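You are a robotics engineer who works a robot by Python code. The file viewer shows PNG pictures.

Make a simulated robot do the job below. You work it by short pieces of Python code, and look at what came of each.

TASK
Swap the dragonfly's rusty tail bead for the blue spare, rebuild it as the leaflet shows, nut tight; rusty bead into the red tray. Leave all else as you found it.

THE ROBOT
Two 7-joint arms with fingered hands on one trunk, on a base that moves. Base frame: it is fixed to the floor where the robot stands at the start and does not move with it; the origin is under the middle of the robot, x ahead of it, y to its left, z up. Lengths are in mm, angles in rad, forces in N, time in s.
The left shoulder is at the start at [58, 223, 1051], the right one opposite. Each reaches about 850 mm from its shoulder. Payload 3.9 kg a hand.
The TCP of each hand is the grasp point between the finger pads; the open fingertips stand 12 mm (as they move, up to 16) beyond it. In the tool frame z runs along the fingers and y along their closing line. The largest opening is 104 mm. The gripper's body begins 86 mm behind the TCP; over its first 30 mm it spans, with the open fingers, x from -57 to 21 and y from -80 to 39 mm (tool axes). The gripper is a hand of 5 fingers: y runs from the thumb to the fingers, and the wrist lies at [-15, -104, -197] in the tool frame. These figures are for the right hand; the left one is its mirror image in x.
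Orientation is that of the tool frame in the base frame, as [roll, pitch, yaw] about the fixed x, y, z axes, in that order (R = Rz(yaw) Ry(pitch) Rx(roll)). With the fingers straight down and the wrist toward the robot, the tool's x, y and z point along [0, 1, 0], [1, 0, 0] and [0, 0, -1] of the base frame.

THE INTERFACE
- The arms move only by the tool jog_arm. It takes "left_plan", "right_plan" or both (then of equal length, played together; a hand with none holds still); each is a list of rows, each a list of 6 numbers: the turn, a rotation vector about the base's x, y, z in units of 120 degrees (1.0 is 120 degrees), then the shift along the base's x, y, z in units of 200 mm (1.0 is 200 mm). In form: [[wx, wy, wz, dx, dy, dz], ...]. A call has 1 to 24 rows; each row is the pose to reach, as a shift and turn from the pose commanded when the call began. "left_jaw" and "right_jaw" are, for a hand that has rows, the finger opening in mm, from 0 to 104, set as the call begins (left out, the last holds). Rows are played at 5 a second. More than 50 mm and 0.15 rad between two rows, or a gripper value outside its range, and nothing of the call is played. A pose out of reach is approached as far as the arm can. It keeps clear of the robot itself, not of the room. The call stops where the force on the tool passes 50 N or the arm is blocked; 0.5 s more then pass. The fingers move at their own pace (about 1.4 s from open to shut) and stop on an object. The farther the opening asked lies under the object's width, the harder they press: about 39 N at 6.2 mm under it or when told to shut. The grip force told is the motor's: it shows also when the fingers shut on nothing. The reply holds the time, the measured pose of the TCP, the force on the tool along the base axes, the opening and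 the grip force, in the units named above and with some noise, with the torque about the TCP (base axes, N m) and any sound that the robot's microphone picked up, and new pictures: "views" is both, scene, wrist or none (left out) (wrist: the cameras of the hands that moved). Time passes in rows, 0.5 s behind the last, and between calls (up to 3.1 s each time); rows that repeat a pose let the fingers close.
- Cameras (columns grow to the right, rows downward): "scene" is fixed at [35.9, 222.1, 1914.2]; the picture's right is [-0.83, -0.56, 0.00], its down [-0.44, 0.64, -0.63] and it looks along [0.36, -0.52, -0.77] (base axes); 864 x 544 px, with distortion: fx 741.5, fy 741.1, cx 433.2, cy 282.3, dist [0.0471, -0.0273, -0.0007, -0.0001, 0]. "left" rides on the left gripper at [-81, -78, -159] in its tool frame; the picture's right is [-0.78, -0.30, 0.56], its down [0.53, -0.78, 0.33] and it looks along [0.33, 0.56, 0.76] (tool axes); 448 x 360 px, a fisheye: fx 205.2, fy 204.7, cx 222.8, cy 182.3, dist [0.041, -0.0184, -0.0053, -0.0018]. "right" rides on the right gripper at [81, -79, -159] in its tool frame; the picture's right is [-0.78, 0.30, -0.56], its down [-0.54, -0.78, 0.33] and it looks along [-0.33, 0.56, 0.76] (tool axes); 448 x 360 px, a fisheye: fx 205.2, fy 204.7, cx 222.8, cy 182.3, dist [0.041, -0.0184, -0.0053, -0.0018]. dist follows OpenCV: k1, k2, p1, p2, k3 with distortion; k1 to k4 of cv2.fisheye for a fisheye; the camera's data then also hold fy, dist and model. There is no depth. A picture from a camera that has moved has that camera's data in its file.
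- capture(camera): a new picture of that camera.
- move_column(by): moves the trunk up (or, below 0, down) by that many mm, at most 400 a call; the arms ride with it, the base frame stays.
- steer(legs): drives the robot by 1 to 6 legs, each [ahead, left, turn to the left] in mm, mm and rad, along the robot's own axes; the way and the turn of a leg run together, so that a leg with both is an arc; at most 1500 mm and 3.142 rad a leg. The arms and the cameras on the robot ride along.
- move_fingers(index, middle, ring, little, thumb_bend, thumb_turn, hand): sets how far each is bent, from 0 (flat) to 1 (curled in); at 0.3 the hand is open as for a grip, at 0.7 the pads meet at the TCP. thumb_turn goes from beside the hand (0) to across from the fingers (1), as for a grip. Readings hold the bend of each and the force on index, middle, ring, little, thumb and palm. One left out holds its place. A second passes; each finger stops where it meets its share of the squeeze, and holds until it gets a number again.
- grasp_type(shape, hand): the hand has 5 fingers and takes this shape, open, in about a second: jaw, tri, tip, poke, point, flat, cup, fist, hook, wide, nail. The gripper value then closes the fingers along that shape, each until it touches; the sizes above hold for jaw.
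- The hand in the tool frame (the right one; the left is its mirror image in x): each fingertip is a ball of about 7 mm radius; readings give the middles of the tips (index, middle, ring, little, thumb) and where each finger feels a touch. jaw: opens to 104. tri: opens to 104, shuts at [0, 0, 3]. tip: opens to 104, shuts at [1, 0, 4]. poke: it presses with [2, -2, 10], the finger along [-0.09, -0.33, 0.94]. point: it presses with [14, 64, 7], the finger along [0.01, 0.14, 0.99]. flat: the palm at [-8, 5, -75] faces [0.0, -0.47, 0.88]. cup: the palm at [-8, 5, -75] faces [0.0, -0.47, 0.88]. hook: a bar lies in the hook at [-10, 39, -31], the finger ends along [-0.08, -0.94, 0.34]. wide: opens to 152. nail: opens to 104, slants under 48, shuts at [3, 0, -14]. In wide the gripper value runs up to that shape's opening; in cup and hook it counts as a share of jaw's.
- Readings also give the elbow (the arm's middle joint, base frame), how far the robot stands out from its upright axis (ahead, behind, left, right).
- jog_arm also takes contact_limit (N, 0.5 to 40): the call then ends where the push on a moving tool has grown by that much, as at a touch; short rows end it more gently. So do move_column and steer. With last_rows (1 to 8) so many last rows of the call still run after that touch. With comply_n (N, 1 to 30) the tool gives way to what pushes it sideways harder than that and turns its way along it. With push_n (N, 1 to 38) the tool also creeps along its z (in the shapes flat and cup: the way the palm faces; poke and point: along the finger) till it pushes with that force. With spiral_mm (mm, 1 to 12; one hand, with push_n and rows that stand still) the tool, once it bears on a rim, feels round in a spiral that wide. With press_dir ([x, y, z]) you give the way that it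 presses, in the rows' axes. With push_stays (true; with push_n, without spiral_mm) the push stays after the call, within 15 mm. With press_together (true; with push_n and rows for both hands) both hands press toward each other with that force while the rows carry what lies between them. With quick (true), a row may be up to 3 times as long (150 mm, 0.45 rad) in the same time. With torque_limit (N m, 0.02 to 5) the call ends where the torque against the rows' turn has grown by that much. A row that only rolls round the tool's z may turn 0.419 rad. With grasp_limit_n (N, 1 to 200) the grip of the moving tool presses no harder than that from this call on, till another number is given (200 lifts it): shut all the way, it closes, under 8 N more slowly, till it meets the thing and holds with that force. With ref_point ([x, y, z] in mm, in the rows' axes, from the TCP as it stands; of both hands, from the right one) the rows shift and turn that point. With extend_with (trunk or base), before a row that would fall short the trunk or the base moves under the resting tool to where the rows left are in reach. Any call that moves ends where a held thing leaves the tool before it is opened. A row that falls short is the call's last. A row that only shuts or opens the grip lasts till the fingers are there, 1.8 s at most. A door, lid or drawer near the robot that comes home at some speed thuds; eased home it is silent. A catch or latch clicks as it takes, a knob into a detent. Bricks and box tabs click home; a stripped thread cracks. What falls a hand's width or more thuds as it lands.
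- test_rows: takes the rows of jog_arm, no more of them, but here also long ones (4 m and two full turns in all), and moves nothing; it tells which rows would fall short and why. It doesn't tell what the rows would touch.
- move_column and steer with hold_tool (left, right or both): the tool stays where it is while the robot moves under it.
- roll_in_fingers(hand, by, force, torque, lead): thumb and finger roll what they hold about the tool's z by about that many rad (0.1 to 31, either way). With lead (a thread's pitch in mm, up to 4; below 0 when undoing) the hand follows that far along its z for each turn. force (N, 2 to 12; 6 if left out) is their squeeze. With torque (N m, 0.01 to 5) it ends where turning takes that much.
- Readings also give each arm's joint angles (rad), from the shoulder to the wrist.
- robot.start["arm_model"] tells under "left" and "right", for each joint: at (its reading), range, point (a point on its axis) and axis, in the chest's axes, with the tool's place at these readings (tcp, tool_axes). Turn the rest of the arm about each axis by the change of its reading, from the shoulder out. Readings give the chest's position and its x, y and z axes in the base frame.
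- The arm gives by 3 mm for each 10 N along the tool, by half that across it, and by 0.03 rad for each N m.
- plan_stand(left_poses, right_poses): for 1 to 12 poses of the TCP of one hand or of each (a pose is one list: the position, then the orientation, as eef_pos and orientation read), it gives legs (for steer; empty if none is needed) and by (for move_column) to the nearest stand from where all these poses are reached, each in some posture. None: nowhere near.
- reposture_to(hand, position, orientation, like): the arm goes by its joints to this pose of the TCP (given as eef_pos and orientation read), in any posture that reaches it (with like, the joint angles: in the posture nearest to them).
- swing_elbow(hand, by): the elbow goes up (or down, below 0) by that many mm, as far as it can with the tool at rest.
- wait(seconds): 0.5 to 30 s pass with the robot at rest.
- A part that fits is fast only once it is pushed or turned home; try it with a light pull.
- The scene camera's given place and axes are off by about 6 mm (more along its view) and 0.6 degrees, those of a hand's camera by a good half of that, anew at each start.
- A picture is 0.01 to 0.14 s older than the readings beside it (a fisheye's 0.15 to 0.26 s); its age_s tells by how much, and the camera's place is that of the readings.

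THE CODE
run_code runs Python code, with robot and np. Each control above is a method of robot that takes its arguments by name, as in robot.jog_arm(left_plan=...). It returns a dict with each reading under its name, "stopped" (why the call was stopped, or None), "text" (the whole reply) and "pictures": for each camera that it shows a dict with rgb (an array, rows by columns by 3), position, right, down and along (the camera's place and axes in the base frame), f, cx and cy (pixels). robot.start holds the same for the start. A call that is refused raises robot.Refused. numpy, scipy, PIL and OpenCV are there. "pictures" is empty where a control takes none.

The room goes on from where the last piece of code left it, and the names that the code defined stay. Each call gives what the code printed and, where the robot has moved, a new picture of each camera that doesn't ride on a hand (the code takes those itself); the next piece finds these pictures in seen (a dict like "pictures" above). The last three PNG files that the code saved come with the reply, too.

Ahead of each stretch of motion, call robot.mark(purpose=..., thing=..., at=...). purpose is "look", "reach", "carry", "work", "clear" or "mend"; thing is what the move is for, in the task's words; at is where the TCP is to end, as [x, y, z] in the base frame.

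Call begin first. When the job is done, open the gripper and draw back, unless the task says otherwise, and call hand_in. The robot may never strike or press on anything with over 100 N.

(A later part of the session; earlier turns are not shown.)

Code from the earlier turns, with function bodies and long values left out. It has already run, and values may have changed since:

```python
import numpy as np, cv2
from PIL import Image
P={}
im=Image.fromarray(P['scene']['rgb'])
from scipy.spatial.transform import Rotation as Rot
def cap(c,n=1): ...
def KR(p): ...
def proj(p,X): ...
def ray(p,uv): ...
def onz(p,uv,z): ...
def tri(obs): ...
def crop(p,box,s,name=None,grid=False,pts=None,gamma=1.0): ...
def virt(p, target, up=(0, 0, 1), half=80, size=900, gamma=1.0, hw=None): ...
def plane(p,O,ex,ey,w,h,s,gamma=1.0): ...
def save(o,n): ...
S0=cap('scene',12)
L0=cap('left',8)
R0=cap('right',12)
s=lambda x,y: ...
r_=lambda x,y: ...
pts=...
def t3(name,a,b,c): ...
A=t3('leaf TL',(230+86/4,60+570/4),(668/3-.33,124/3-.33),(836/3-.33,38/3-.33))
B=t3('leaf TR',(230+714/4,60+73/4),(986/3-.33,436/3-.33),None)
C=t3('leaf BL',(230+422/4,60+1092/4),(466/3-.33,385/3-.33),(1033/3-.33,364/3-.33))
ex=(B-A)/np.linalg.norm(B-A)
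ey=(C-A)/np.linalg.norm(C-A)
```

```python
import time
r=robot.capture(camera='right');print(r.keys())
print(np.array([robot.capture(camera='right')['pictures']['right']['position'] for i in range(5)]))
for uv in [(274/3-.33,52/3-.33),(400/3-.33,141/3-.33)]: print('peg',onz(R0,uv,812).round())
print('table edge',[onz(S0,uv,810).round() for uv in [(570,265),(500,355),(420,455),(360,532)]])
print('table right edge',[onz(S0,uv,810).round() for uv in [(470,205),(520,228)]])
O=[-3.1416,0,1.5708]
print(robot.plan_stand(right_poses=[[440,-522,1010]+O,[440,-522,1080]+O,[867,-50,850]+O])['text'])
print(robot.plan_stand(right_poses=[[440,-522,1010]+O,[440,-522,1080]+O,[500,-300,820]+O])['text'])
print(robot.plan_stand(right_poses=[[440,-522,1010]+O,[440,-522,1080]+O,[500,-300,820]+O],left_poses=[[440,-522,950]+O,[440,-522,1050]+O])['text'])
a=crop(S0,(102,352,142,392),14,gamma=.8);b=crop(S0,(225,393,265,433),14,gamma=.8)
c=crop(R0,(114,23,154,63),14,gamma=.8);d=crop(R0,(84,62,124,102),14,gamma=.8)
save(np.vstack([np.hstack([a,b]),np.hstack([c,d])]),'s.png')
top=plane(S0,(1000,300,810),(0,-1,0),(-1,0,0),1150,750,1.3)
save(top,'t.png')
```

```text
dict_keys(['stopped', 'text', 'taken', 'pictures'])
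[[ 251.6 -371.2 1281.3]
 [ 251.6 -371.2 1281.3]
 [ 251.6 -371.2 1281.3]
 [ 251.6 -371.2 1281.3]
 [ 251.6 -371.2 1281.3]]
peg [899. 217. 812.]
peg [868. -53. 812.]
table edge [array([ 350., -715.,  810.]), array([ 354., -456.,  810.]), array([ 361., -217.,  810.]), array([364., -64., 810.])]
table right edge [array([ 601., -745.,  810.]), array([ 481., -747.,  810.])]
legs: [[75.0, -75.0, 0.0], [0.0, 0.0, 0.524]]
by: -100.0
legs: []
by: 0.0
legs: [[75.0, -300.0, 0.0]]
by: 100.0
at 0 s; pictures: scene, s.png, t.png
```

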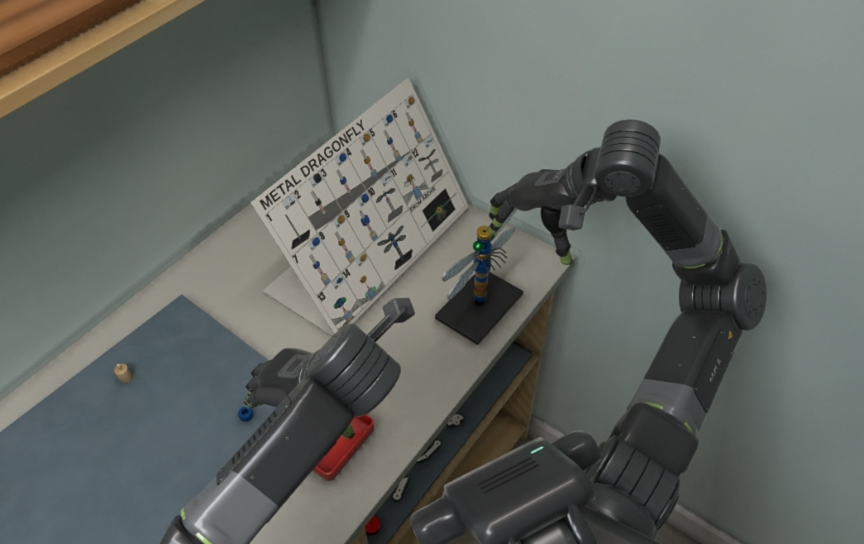

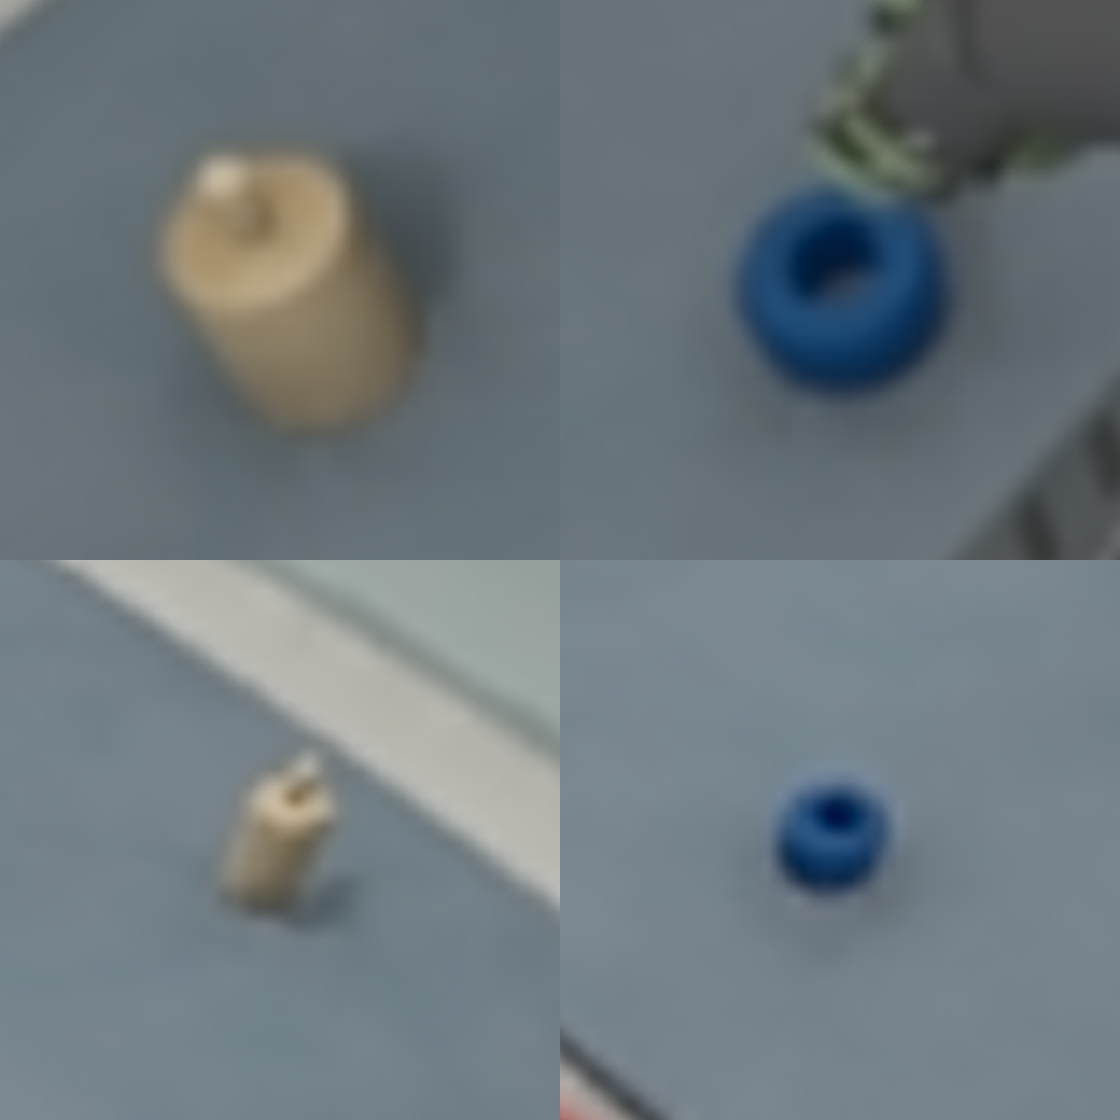

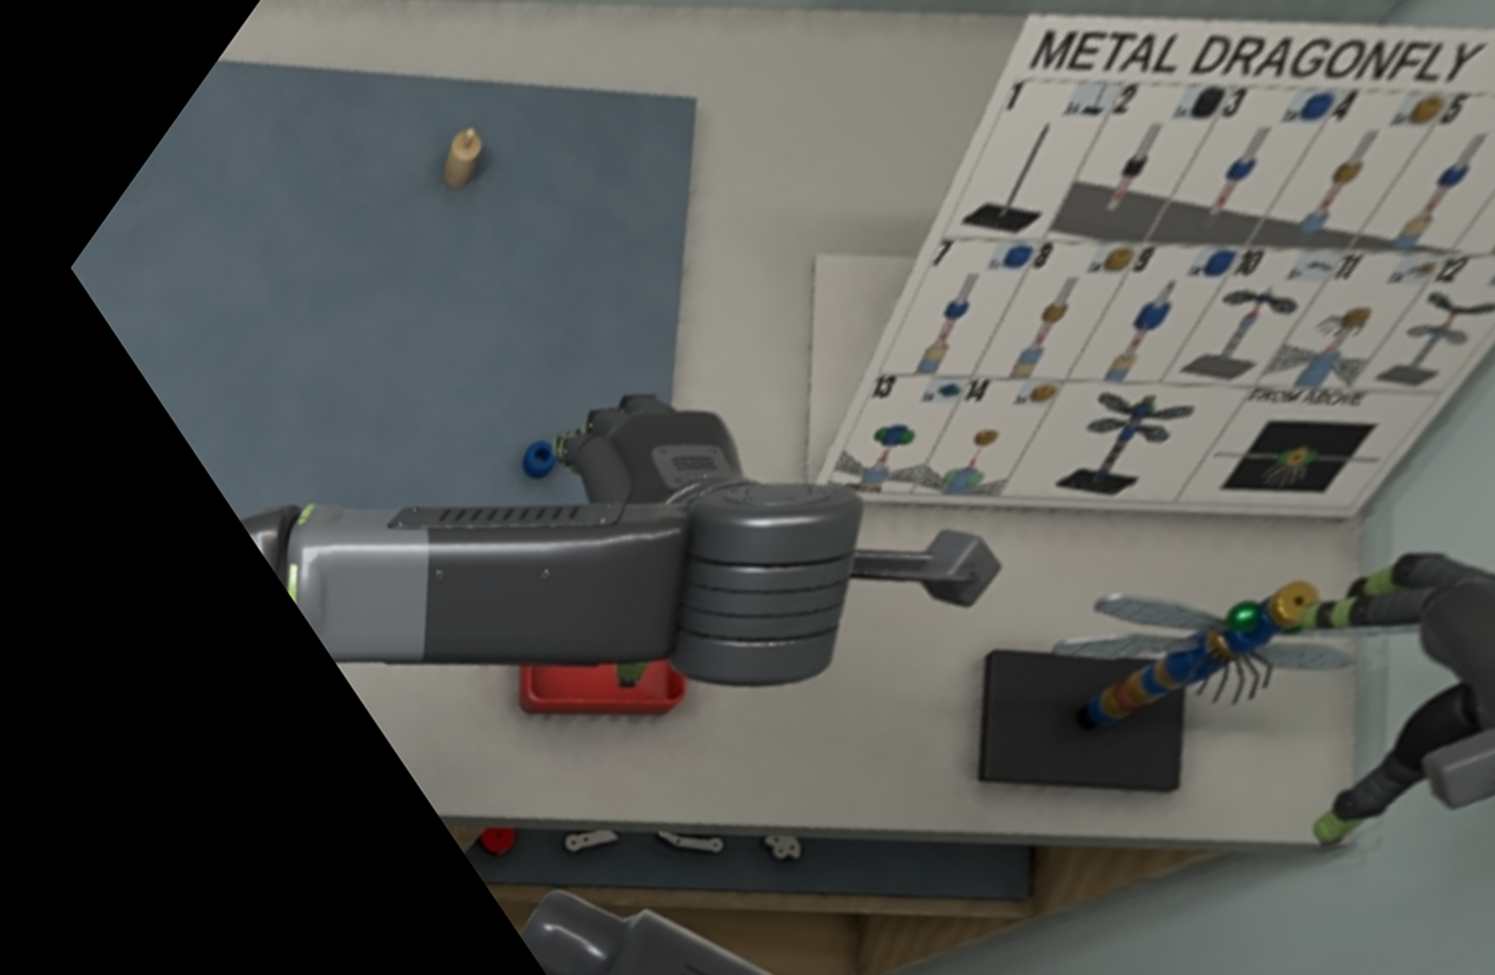

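```python
def RO(o): return Rot.from_euler('xyz',o).as_matrix()
st=robot.start
def tipsW(r,h='right'):
    return np.array(r[h+'_eef_pos'])+np.array(r[h+'_fingertips'])@RO(r[h+'_orientation']).T
def ballpts(p,c,rad,n=40):
    a=np.array(c)-p['position'];a/=np.linalg.norm(a);u=np.cross(a,[0.3,0.2,1]);u/=np.linalg.norm(u);v=np.cross(a,u)
    t=np.linspace(0,2*np.pi,n,endpoint=False)
    return proj(p,np.array(c)+rad*(np.cos(t)[:,None]*u+np.sin(t)[:,None]*v))
T=tipsW(st)
pp=np.vstack([ballpts(R0,c,7) for c in T])
a=crop(R0,(215,150,295,210),10,pts=pp,gamma=.7);b=crop(R0,(170,250,250,310),10,pts=pp,gamma=.7)
save(np.hstack([a,b]),'r.png')
pp=np.vstack([ballpts(S0,c,7) for c in T])
a=crop(S0,(475,195,525,245),14,pts=pp,gamma=.7);b=crop(S0,(540,230,590,280),14,pts=pp,gamma=.7)
save(np.hstack([a,b]),'s.png')
T=tipsW(st,'left')
pp=np.vstack([ballpts(L0,c,7) for c in T])
a=crop(L0,(165,145,245,205),10,pts=pp,gamma=.7);b=crop(L0,(205,250,285,310),10,pts=pp,gamma=.7)
save(np.hstack([a,b]),'l.png')
```

```text
at 0 s; pictures: r.png, s.png, l.png
```

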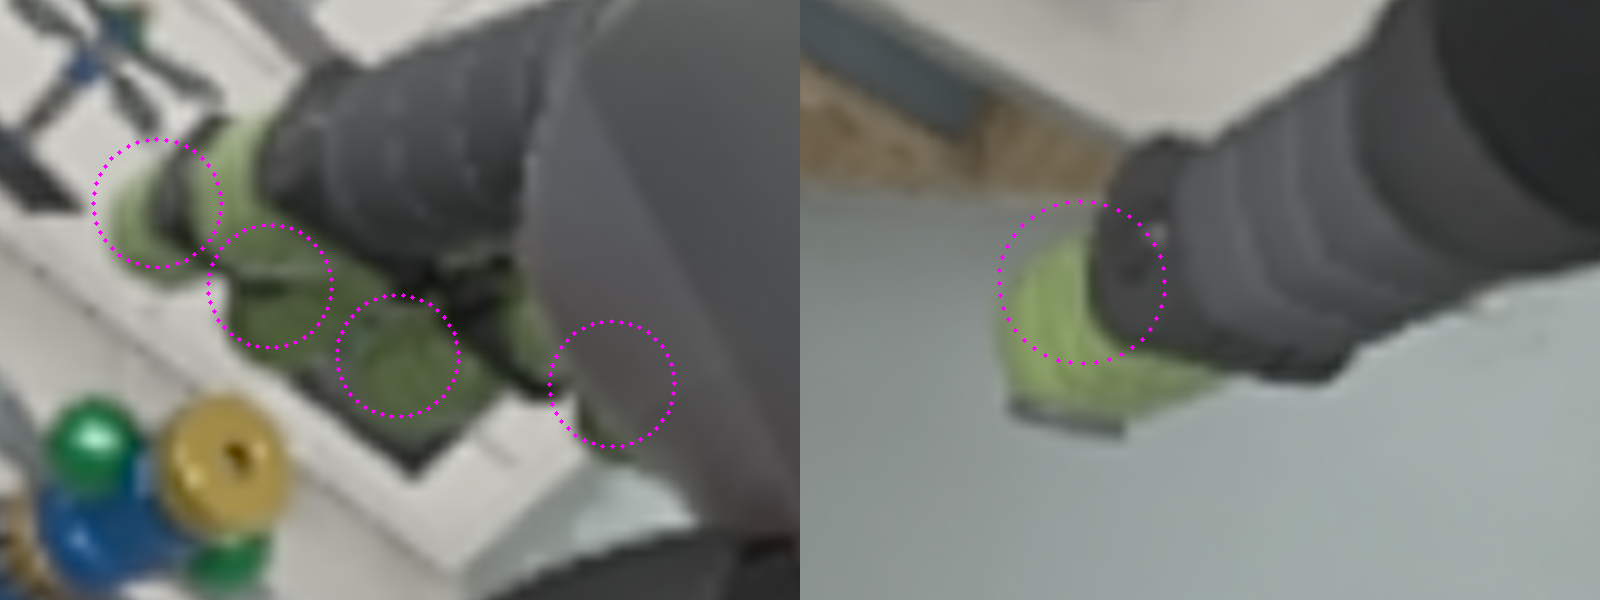

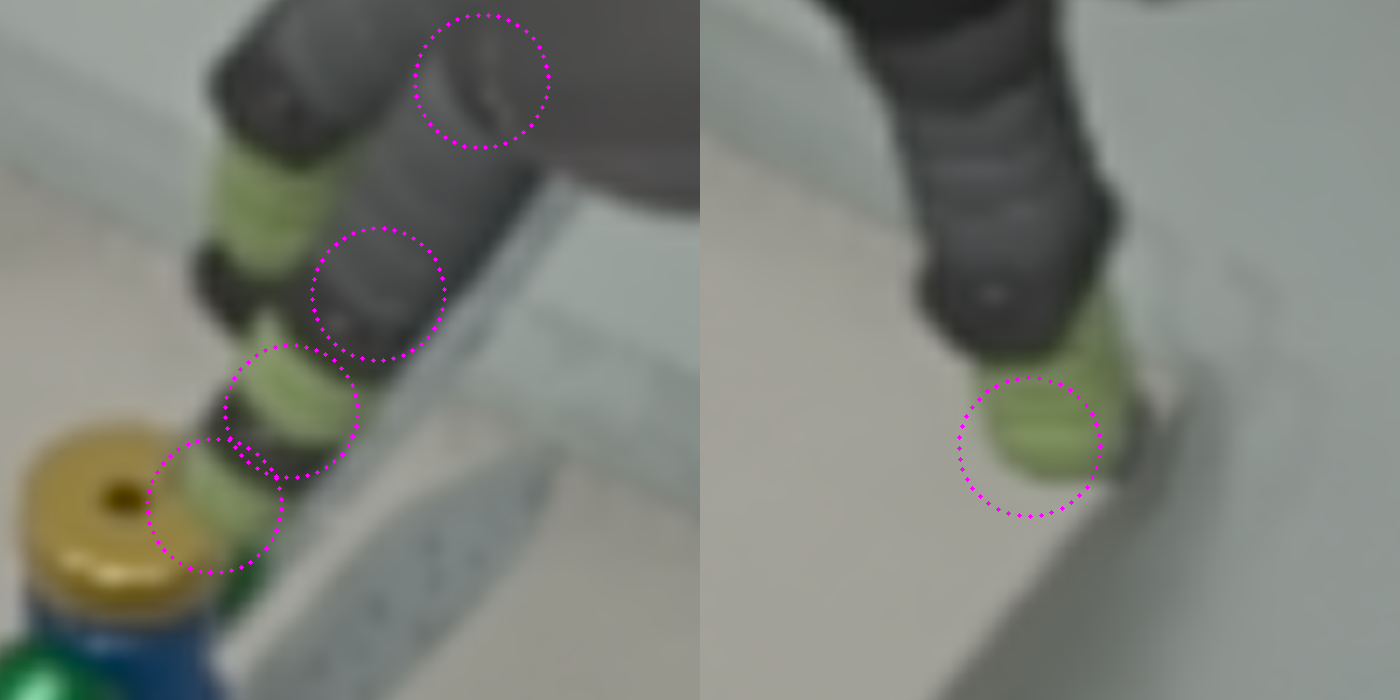

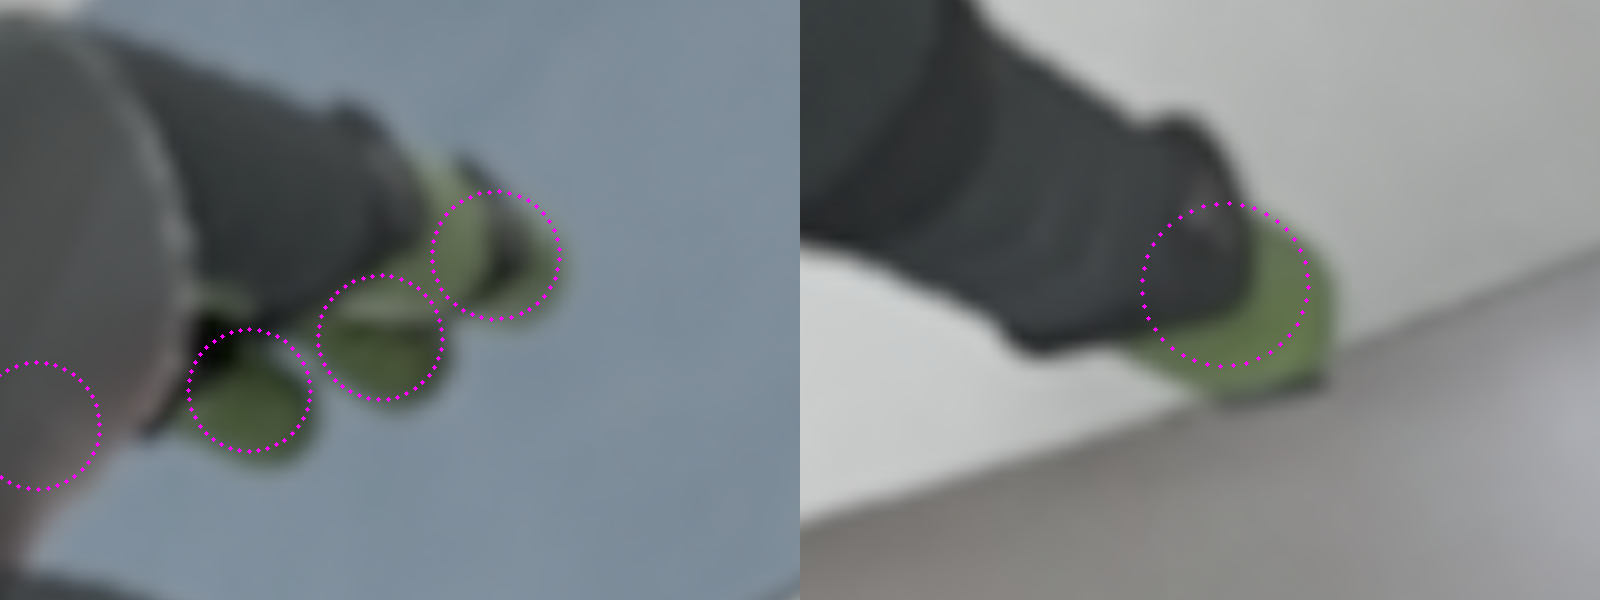

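```python
RD=np.array([[0,1,0],[1,0,0],[0,0,-1.]]).T   # fingers down, wrist toward the robot
last=robot.start
LOG=[]
def meas(r=None,h='right'):
    r=r or last
    return np.array(r[h+'_eef_pos'],float),RO(r[h+'_orientation'])
CMD={h:meas(st,h) for h in ('left','right')}
def brief(r,h='right'):
    p,R=meas(r,h)
    print(f"t={r['time_s']} stop={r['stopped']} pos={p} ori={r[h+'_orientation']} F={r[h+'_ft_force']} M={r[h+'_moment']} gap={r[h+'_finger_gap']} grip={r[h+'_gripper_force']} ff={r[h+'_finger forces']}")
    print('   tips',r[h+'_fingertips'][0],r[h+'_fingertips'][4],'cmd',CMD[h][0].round(1),'q',r[h+'_joint angles'])
    known=('time_s','left_','right_','trunk travel','robot x','stands out','chest ')
    for l in r['text'].split('\n'):
        if not l.startswith(known): print('   >>',l)
def path(p0,R0_,wps,v=200,w=0.55,n=None,blend=25):
    # wps: list of (pos,R or None); rounded corners, eased ends; returns list of (pos,R)
    P=[np.array(p0,float)];Rs=[R0_]
    for p,R in wps:
        P.append(np.array(p,float));Rs.append(Rs[-1] if R is None else R)
    rv=[Rot.from_matrix(R@R0_.T).as_rotvec() for R in Rs]
    k=v/w
    Q=np.array([np.r_[p,r*k] for p,r in zip(P,rv)])
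    dist=lambda a,b:max(np.linalg.norm(a[:3]-b[:3]),np.linalg.norm(a[3:]-b[3:]))
    D=[Q[0]]
    for i in range(1,len(Q)-1):
        l0=dist(Q[i],Q[i-1]);l1=dist(Q[i],Q[i+1])
        b0=min(blend,l0*.5)/max(l0,1e-9);b1=min(blend,l1*.5)/max(l1,1e-9)
        a=Q[i]+(Q[i-1]-Q[i])*b0;c=Q[i]+(Q[i+1]-Q[i])*b1
        for t in np.linspace(0,1,12): D.append((1-t)**2*a+2*t*(1-t)*Q[i]+t*t*c)
    D.append(Q[-1]);D=np.array(D)
    s=np.r_[0,np.cumsum([dist(D[i],D[i+1])+1e-9 for i in range(len(D)-1)])]
    if n is None: n=int(np.clip(np.ceil(s[-1]/(v*.2)+1.5),2,24))
    vel=np.minimum(1,np.minimum(np.arange(n)+.75,n-np.arange(n)-.45)/2.2)
    u=np.cumsum(vel)/vel.sum()*s[-1]
    out=[]
    for x in u:
        q=np.array([np.interp(x,s,D[:,j]) for j in range(6)])
        out.append((q[:3],Rot.from_rotvec(q[3:]/k).as_matrix()@R0_))
    return out
def rows_of(poses,base):
    return [list(np.r_[Rot.from_matrix(R@base[1].T).as_rotvec()/np.radians(120),(p-base[0])/200]) for p,R in poses]
def do(r,hs=('right',),show=True):
    global last
    last=r;LOG.append(r)
    if show:
        for h in hs: brief(r,h)
    return r
def go(wps,jaw=None,h='right',v=200,w=0.55,n=None,hold=0,blend=25,test=False,show=True,**kw):
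    base=CMD[h]
    poses=path(base[0],base[1],wps,v,w,n,blend)
    poses+= [poses[-1]]*hold
    a={h+'_plan':rows_of(poses,base)}
    if test: return robot.test_rows(**a)['text']
    if jaw is not None: a[h+'_jaw']=jaw
    r=robot.jog_arm(**a,**kw)
    if r['stopped'] or 'push_n' in kw or 'comply_n' in kw: CMD[h]=(meas(r,h)[0],poses[-1][1])
    else: CMD[h]=poses[-1]
    return do(r,(h,),show)
def stay(nrows=2,jaw=None,h='right',show=True,**kw):
    a={h+'_plan':[[0]*6]*nrows}
    if jaw is not None: a[h+'_jaw']=jaw
    return do(robot.jog_arm(**a,**kw),(h,),show)
VIEWS={}
def look(name,c='right',n=8):
    p=cap(c,n);p['reading']=last;VIEWS[name]=p;return p
R0['reading']=st;VIEWS['R0']=R0
print(go([((445,-530,1062),RD)],test=True))
robot.mark(purpose='reach',thing='nut',at=[445,-530,1008])
do(robot.grasp_type(shape='tip',hand='right'))
print(last['right_fingertips'])
go([((445,-530,1062),RD)],jaw=44,v=150,hold=1)
print(last['right_fingertips'])
R1=look('R1');S1=look('S1','scene')
crop(R1,(120,130,320,330),6,'r.png',gamma=.8,pts=np.vstack([ballpts(R1,c,7) for c in tipsW(last)]))
crop(S1,(425,150,575,350),6,'s.png',gamma=.8,pts=np.vstack([ballpts(S1,c,7) for c in tipsW(last)]))
```

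```text
every row is in reach
right fingertips at the last pose, as now bent (base frame): [[502.0, -523.0, 1060.0], [503.0, -540.0, 1059.0], [503.0, -557.0, 1063.0], [501.0, -572.0, 1082.0], [385.0, -529.0, 1061.0]]
t=0.9 stop=None pos=[ 331.1 -451.5 1122.5] ori=[-3.14, -0.004, 1.57] F=[0.6, -0.4, 0.3] M=[-0.01, -0.02, -0.04] gap=103.2 grip=0.0 ff=[0.0, 0.0, 0.0, 0.0, 0.0, 0.1]
   tips [-0.5, 58.2, 3.8] [-0.1, -59.2, 1.9] cmd [ 331.  -451.6 1122.1] q [0.347, 1.604, 0.817, 1.899, 1.719, -1.892, 0.372]
[[-0.5, 58.2, 3.8], [-9.6, -2.3, -42.6], [-25.7, -8.6, -49.8], [-35.2, -10.3, -56.0], [-0.1, -59.2, 1.9]]
t=3.6 stop=None pos=[ 443.  -528.9 1063. ] ori=[-3.139, 0.001, 1.572] F=[0.4, 0.3, -0.1] M=[0.0, 0.03, -0.03] gap=42.1 grip=0.1 ff=[0.1, 0.0, 0.1, 0.1, 0.0, 0.0]
   tips [-0.4, 29.1, 4.2] [-0.3, -30.3, 3.1] cmd [ 445. -530. 1062.] q [0.099, 1.714, 0.604, 1.571, 1.677, -1.457, 0.079]
   >> right joints allow a turn about the tool's z of: [2.618, -1.571]
[[-0.4, 29.1, 4.2], [-8.7, -3.9, -46.5], [-25.1, -7.3, -54.5], [-36.3, -8.1, -61.3], [-0.3, -30.3, 3.1]]
at 4 s; pictures: scene, r.png, s.png
```

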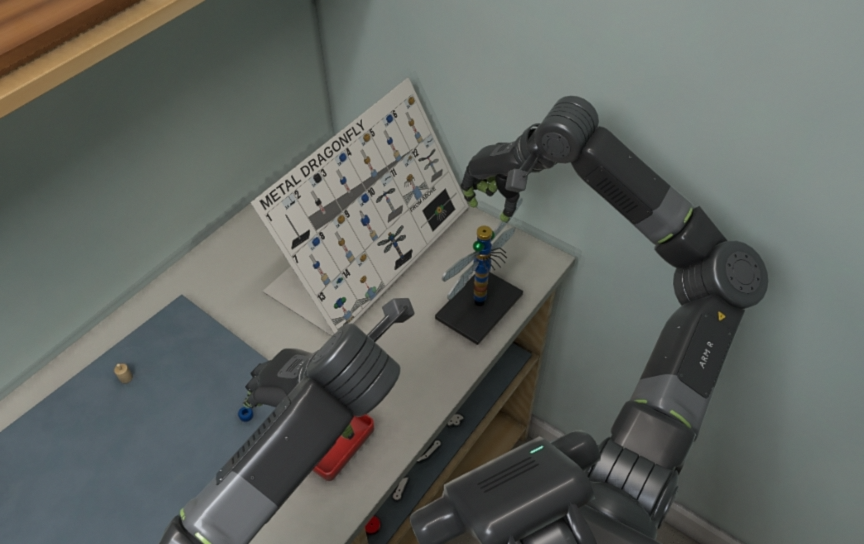

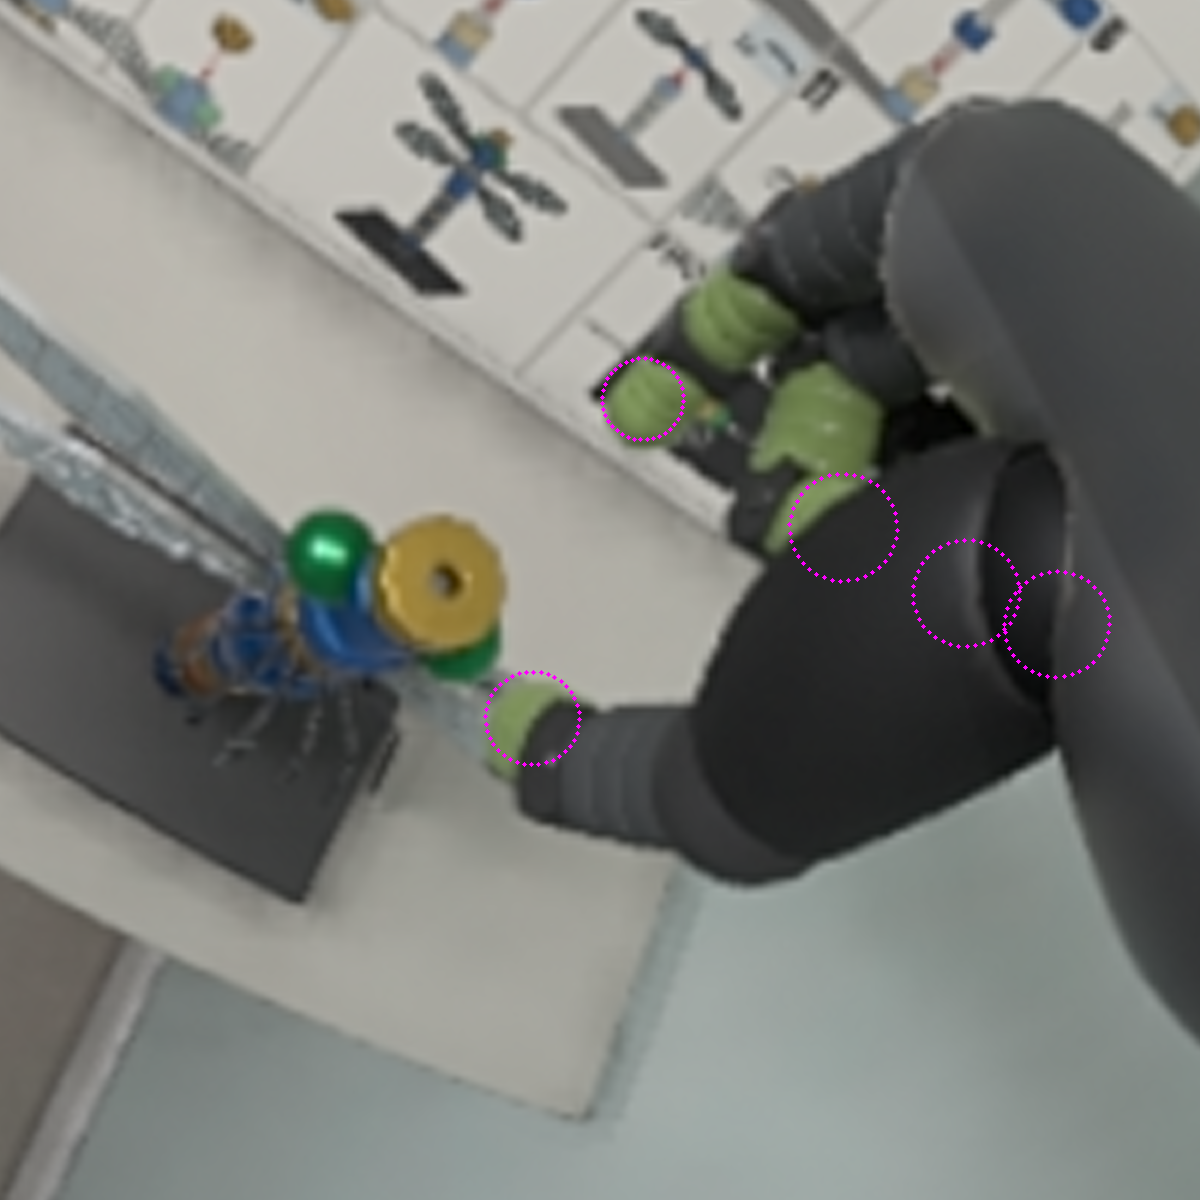

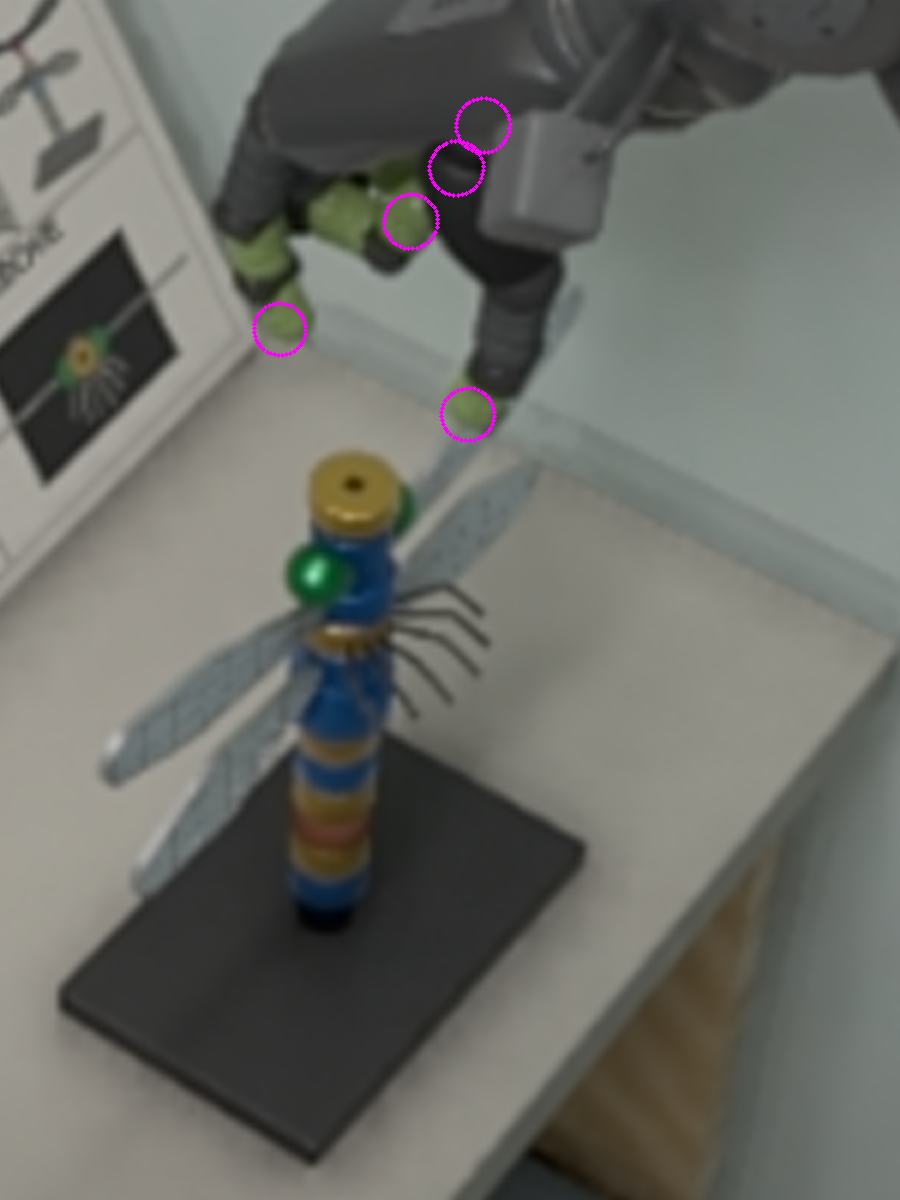

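```python
for p in (R0,R1):
    pos,R=meas(p['reading'])
    print(R.T@(p['position']-pos), (np.array([p['right'],p['down'],p['along']])@R).round(4))
print(last['chest position'],last['chest axes'],last['robot x, y, heading'])
crop(R1,(70,140,250,330),7,'r.png',gamma=.7)
save(virt(R1,(445,-530,960),half=90,hw=130,size=900,gamma=.7),'r2.png')
save(np.hstack([virt(R0,(445,-530,930),half=80,hw=45,size=1100,gamma=.7),virt(S1,(445,-530,920),half=90,hw=50,size=1100,gamma=.7)]),'s.png')
```

```text
[  80.97290178  -79.71693523 -158.7506202 ] [[-0.7751  0.2962 -0.5582]
 [-0.536  -0.7759  0.3326]
 [-0.3346  0.557   0.7602]]
[  81.43522741  -78.51350578 -158.67848987] [[-0.7754  0.2958 -0.5578]
 [-0.5357 -0.7759  0.3333]
 [-0.3342  0.5573  0.7601]]
[19.5, -2.1, 1056.6] [[0.9858, 0.0004, -0.1677], [0.0, 1.0, 0.0026], [0.1677, -0.0025, 0.9858]] [5.2, -0.7, 0.0]
at 4 s; pictures: r.png, r2.png, s.png
```

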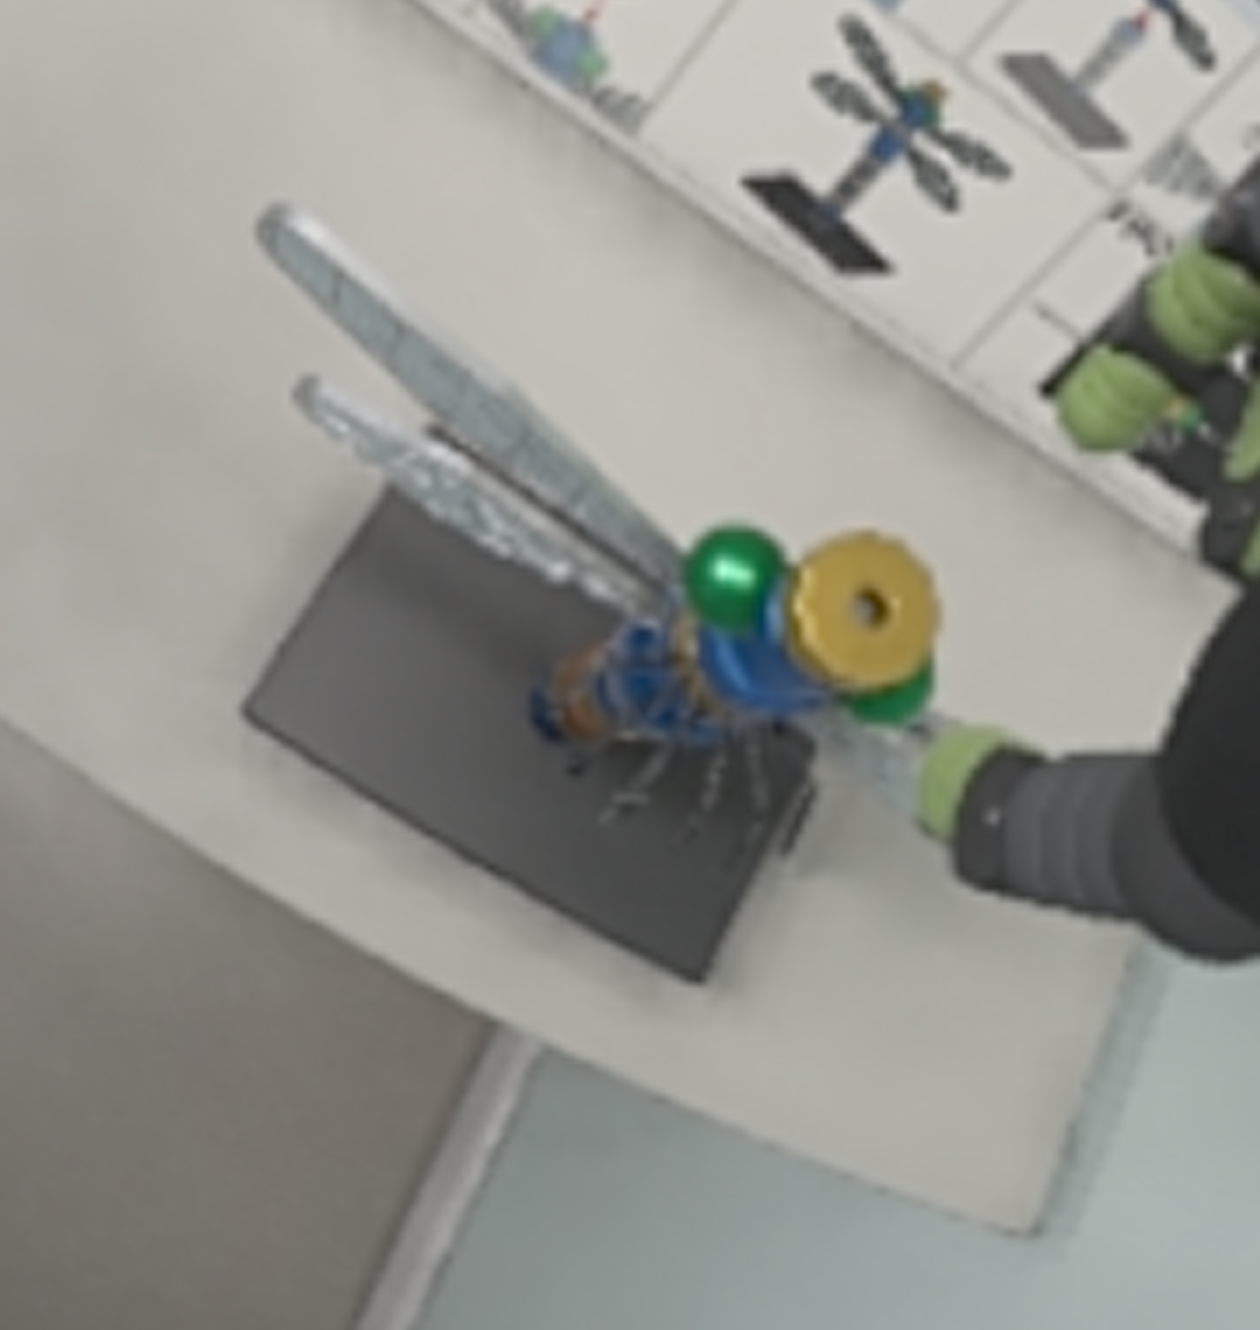

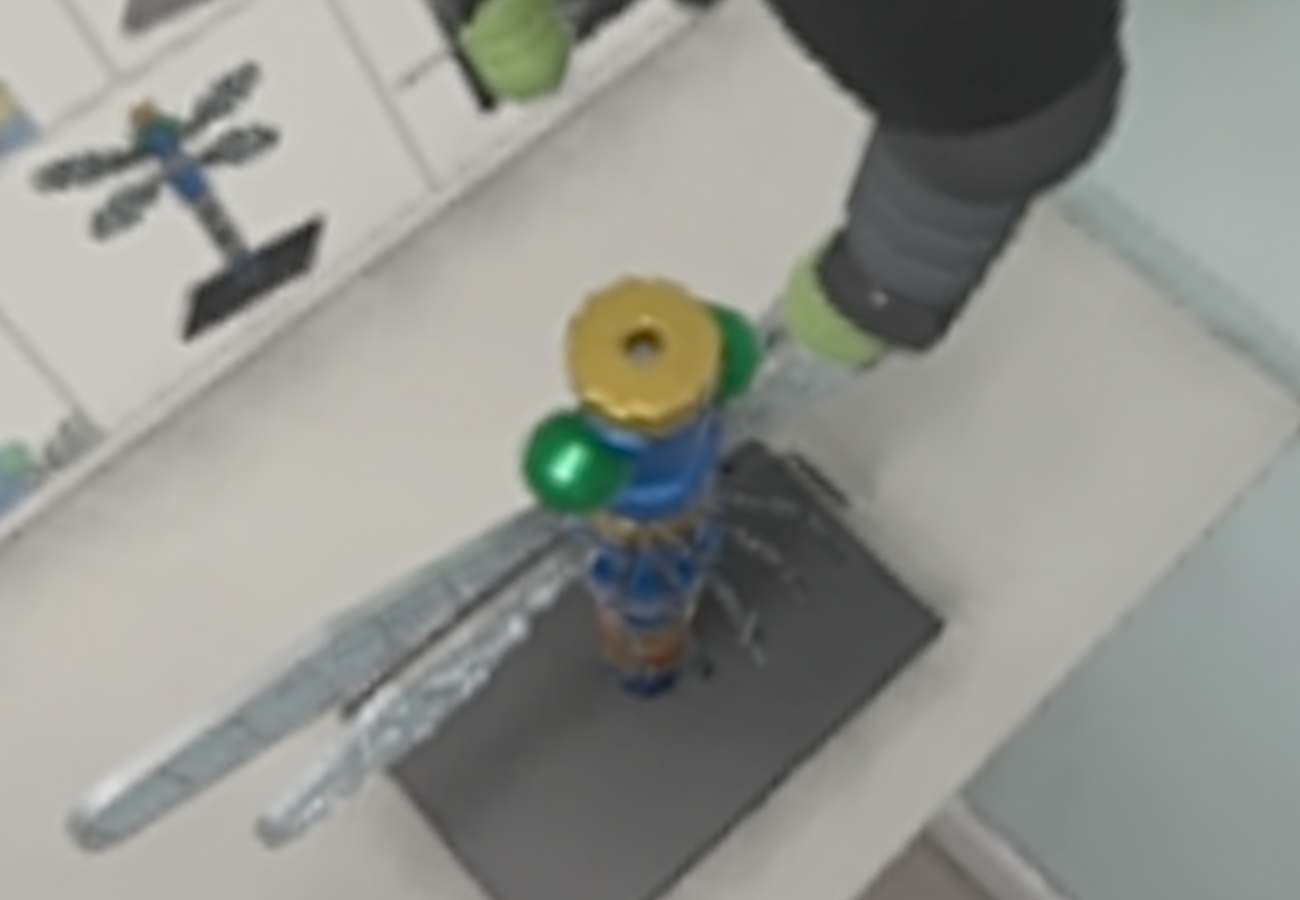

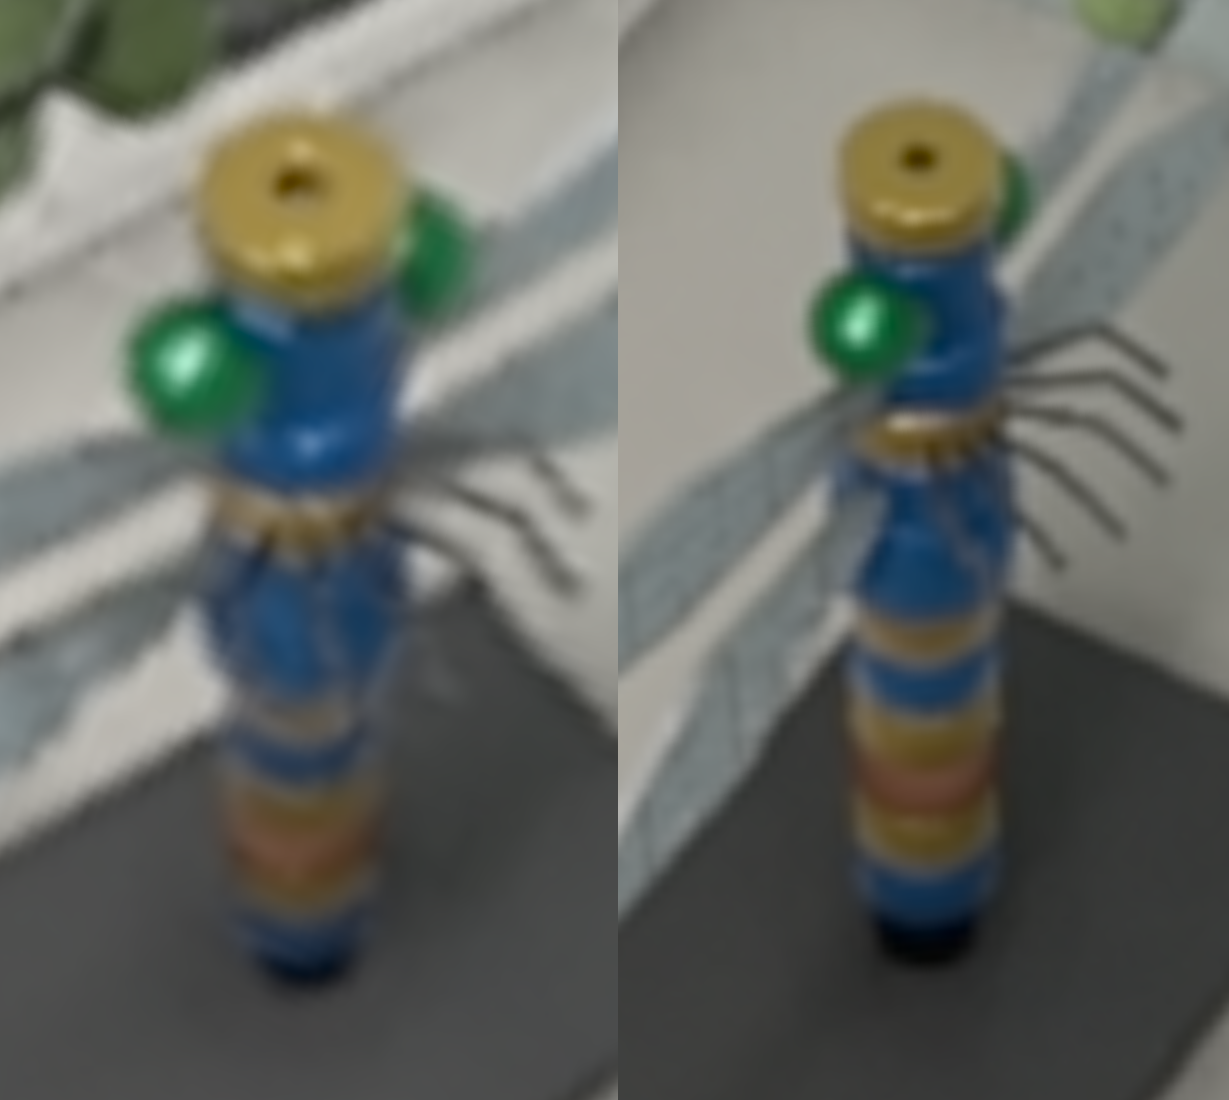

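```python
from scipy.optimize import least_squares
L0['reading']=st;VIEWS['L0']=L0;VIEWS['S0']=S0
camof=lambda n:{'R':'right','L':'left','S':'scene'}[n[0]]
CAL={c:np.zeros(6) for c in ('right','left','scene')}
VD={}
def adj(p,d,e=None):
    q=dict(p);R=np.array([p['right'],p['down'],p['along']])
    q['position']=p['position']+R.T@d[:3]
    R2=Rot.from_rotvec(d[3:]).as_matrix()@R
    if e is not None: q['position']=q['position']+e
    q['right'],q['down'],q['along']=R2
    return q
def V(n): return adj(VIEWS[n],CAL[camof(n)],VD.get(n))
r1=lambda x,y:(70+x/7,140+y/7); s1=lambda x,y:(425+x/6,150+y/6)
OBS={ 'nut':{'R1':r1(869,606),'R0':r_(935,460),'S0':s1(353,484)},
 'eye':{'R1':r1(737,577),'R0':r_(795,447),'S0':s1(316,574)},
 'bNL':{'R1':r1(243,711),'R0':r_(110,680),'S0':s1(313,1152)},
 'bNR':{'R1':r1(703,980),'R0':r_(600,985),'S0':s1(583,846)},
 'bFL':{'R0':r_(308,368),'S0':s1(60,992),'L0':(1243/3-.33,382/3-.33)},
 'tU':{'R1':r1(270,222),'R0':r_(380,105),'S0':s1(108,765)},
 'tL':{'R1':r1(303,388),'R0':r_(305,292),'S0':s1(140,880)},
 'tabc':{'R1':r1(1035,1237),'S0':s1(897,642)},
 'blue':{'S0':(225+283/14,393+290/14),'R0':(84+272/14,62+278/14),'L0':(811/3-.33,479/3-.33)},
 'pegtop':{'S0':(102+222/14,352+178/14),'R0':(114+310/14,23+205/14)},
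 'matc':{'S0':(182,295),'R0':(535/3-.33,202/3-.33),'L0':(790/3-.33,246/3-.33)},
 'matn':{'R0':(328/3-.33,350/3-.33),'L0':(957/3-.33,496/3-.33)}}
# leaflet patches
W_,H_=np.linalg.norm(B-A),np.linalg.norm(C-A)
def leafmatch(ref,name,thr=0.88):
    sc=2;O_=A-20*ex-20*ey
    g=lambda p:cv2.cvtColor(plane(p,O_,ex,ey,W_+40,H_+40,sc),cv2.COLOR_RGB2GRAY).astype(np.float32)
    a=cv2.GaussianBlur(g(VIEWS[ref]),(0,0),2);b=cv2.GaussianBlur(g(VIEWS[name]),(0,0),1.5);k=0
    for i,x in enumerate(range(100,a.shape[1]-80,70)):
        for j,y in enumerate(range(95,a.shape[0]-80,70)):
            t=a[y-40:y+41,x-40:x+41];m=22
            if t.std()<8: continue
            res=cv2.matchTemplate(b[y-40-m:y+41+m,x-40-m:x+41+m],t,cv2.TM_CCOEFF_NORMED)
            _,mx,_,(u,v)=cv2.minMaxLoc(res)
            if mx<thr or u in(0,2*m) or v in (0,2*m): continue
            du=.5*(res[v,u-1]-res[v,u+1])/(res[v,u-1]-2*res[v,u]+res[v,u+1]);dv=.5*(res[v-1,u]-res[v+1,u])/(res[v-1,u]-2*res[v,u]+res[v+1,u])
            Xa=O_+ex*x/sc+ey*y/sc;Xb=O_+ex*(x+u-m+du)/sc+ey*(y+v-m+dv)/sc
            o=OBS.setdefault(f'lf{i}_{j}',{});o[ref]=tuple(proj(VIEWS[ref],Xa)[0]);o[name]=tuple(proj(VIEWS[name],Xb)[0]);k+=1
    return k
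for n in ('R0','R1','L0'): print(n,leafmatch('S0',n))
# fingertips (known points): view, world point, pixel, sigma px
T1=tipsW(R1['reading']);T0=tipsW(st);TL=tipsW(st,'left')
FIX=[('R1',T1[0],(120+648/6,130+404/6),1.0),('R1',T1[4],(120+535/6,130+727/6),1.2),
     ('R0',T0[0],(215+170/10,150+225/10),1.2),('R0',T0[2],(215+410/10,150+378/10),1.2),('R0',T0[4],(170+275/10,250+315/10),1.5),
     ('S0',T1[0],s1(285,318),1.),('S0',T1[4],s1(474,405),1.),('S0',T0[4],(540+358/14,230+420/14),1.),
     ('L0',TL[0],(165+508/10,145+268/10),1.),('L0',TL[2],(165+260/10,145+402/10),1.),('L0',TL[4],(205+455/10,250+300/10),1.5)]
def bundle(show=True):
    names=list(OBS);vs=sorted({v for o in OBS.values() for v in o if v[0]!='S'})
    X0=np.array([tri([(V(v),uv) for v,uv in OBS[n].items()])[0] for n in names])
    cs=['right','left','scene']
    byv={}
    for i,n in enumerate(names):
        for v,uv in OBS[n].items(): byv.setdefault(v,[]).append((i,uv,.35 if n.startswith('lf') else .5))
    def f(x):
        cal={c:x[6*i:6*i+6] for i,c in enumerate(cs)};vd={v:x[18+3*i:21+3*i] for i,v in enumerate(vs)};X=x[18+3*len(vs):].reshape(-1,3);res=[]
        pv={}
        for v,l in byv.items():
            pv[v]=p=adj(VIEWS[v],cal[camof(v)],vd.get(v))
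            res.append(((proj(p,X[[a[0] for a in l]])-np.array([a[1] for a in l]))/np.array([a[2] for a in l])[:,None]).ravel())
        for v,Xw,uv,sg in FIX: res.append((proj(pv.get(v) or adj(VIEWS[v],cal[camof(v)]),Xw)[0]-uv)/sg)
        for c in cs:
            k=1 if c=='scene' else .55
            res.append(cal[c]/(k*np.array([4,4,6,.007,.007,.007])))
        for v in vs: res.append(vd[v]/.4)
        return np.concatenate(res)
    x0=np.r_[np.concatenate([CAL[c] for c in cs]),np.zeros(3*len(vs)),X0.ravel()]
    so=least_squares(f,x0,loss='soft_l1',x_scale='jac',max_nfev=40);x=so.x
    for i,c in enumerate(cs): CAL[c]=x[6*i:6*i+6].copy()
    for i,v in enumerate(vs): VD[v]=x[18+3*i:21+3*i].copy()
    X=x[18+3*len(vs):].reshape(-1,3)
    sd=np.sqrt(np.diag(np.linalg.inv(so.jac.T@so.jac)))
    PT=dict(zip(names,X))
    if show:
        print('rms',np.sqrt(np.mean(so.fun**2)))
        for i,c in enumerate(cs): print(c,CAL[c][:3].round(1),np.degrees(CAL[c][3:]).round(2),'sd',sd[6*i:6*i+3].round(1))
        for i,n in enumerate(names):
            if not n.startswith('lf'): print(n,X[i].round(1),'sd',sd[18+3*len(vs)+3*i:][:3].round(1),[ (v,np.round(proj(V(v),X[i])[0]-uv,1).tolist()) for v,uv in OBS[n].items()])
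    return PT
PT=bundle()
```

```text
R0 64
R1 66
L0 50
rms 0.31559810643369346
right [-1.  -0.1  3.1] [-0.39 -0.18  0.06] sd [0.8 0.9 1.4]
left [-2.3 -1.2 -1.3] [ 0.   -0.26 -0.14] sd [1.1 1.  1.6]
scene [-0.4  0.1  1.6] [ 0.09  0.11 -0.58] sd [3.  2.7 3. ]
nut [ 445.2 -524.9 1012.7] sd [1.5 1.6 2.8] [('R1', [0.0, -0.1]), ('R0', [-0.0, 0.0]), ('S0', [0.1, 0.1])]
eye [ 446.6 -509.3  989.3] sd [1.4 1.4 2.8] [('R1', [0.0, -0.1]), ('R0', [-0.1, 0.0]), ('S0', [0.1, -0.0])]
bNL [ 401.9 -448.2  815.1] sd [1.4 1.3 3.3] [('R1', [-0.1, -0.0]), ('R0', [0.5, -0.2]), ('S0', [0.1, 0.2])]
bNR [ 393.6 -595.7  813.7] sd [1.6 2.4 4.4] [('R1', [-0.2, 0.0]), ('R0', [0.7, 0.1]), ('S0', [-0.1, 0.1])]
bFL [ 498.  -454.8  816.3] sd [2.2 2.2 4.4] [('R0', [-0.2, 0.2]), ('S0', [-0.2, 0.2]), ('L0', [0.2, -0.9])]
tU [ 452.2 -412.4  998.3] sd [1.2 0.9 2.3] [('R1', [-0.0, 0.0]), ('R0', [0.5, -0.2]), ('S0', [0.1, 0.4])]
tL [ 451.3 -426.9  934.4] sd [1.3 1.  2.6] [('R1', [-0.1, 0.3]), ('R0', [0.6, -0.4]), ('S0', [-0.1, 0.2])]
tabc [ 354.1 -740.2  799.8] sd [1.9 5.4 6.9] [('R1', [-0.4, -0.3]), ('S0', [0.3, -0.3])]
blue [ 646.1 -109.6  819.9] sd [2.3 1.2 3.3] [('S0', [-0.0, -0.0]), ('R0', [-0.0, -0.0]), ('L0', [0.1, 0.1])]
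pegtop [869.7 -50.4 854.9] sd [3.6 1.7 4. ] [('S0', [-0.0, -0.1]), ('R0', [-0.2, 0.1])]
matc [ 924.4 -233.5  813. ] sd [4.1 1.7 4.4] [('S0', [-0.1, -0.0]), ('R0', [0.0, -0.3]), ('L0', [0.4, 0.1])]
matn [ 561.9 -201.7  814.4] sd [3.1 1.4 5.3] [('R0', [-0.4, 0.2]), ('L0', [-0.1, -0.5])]
at 4 s; pictures: none, as the robot has not moved
```

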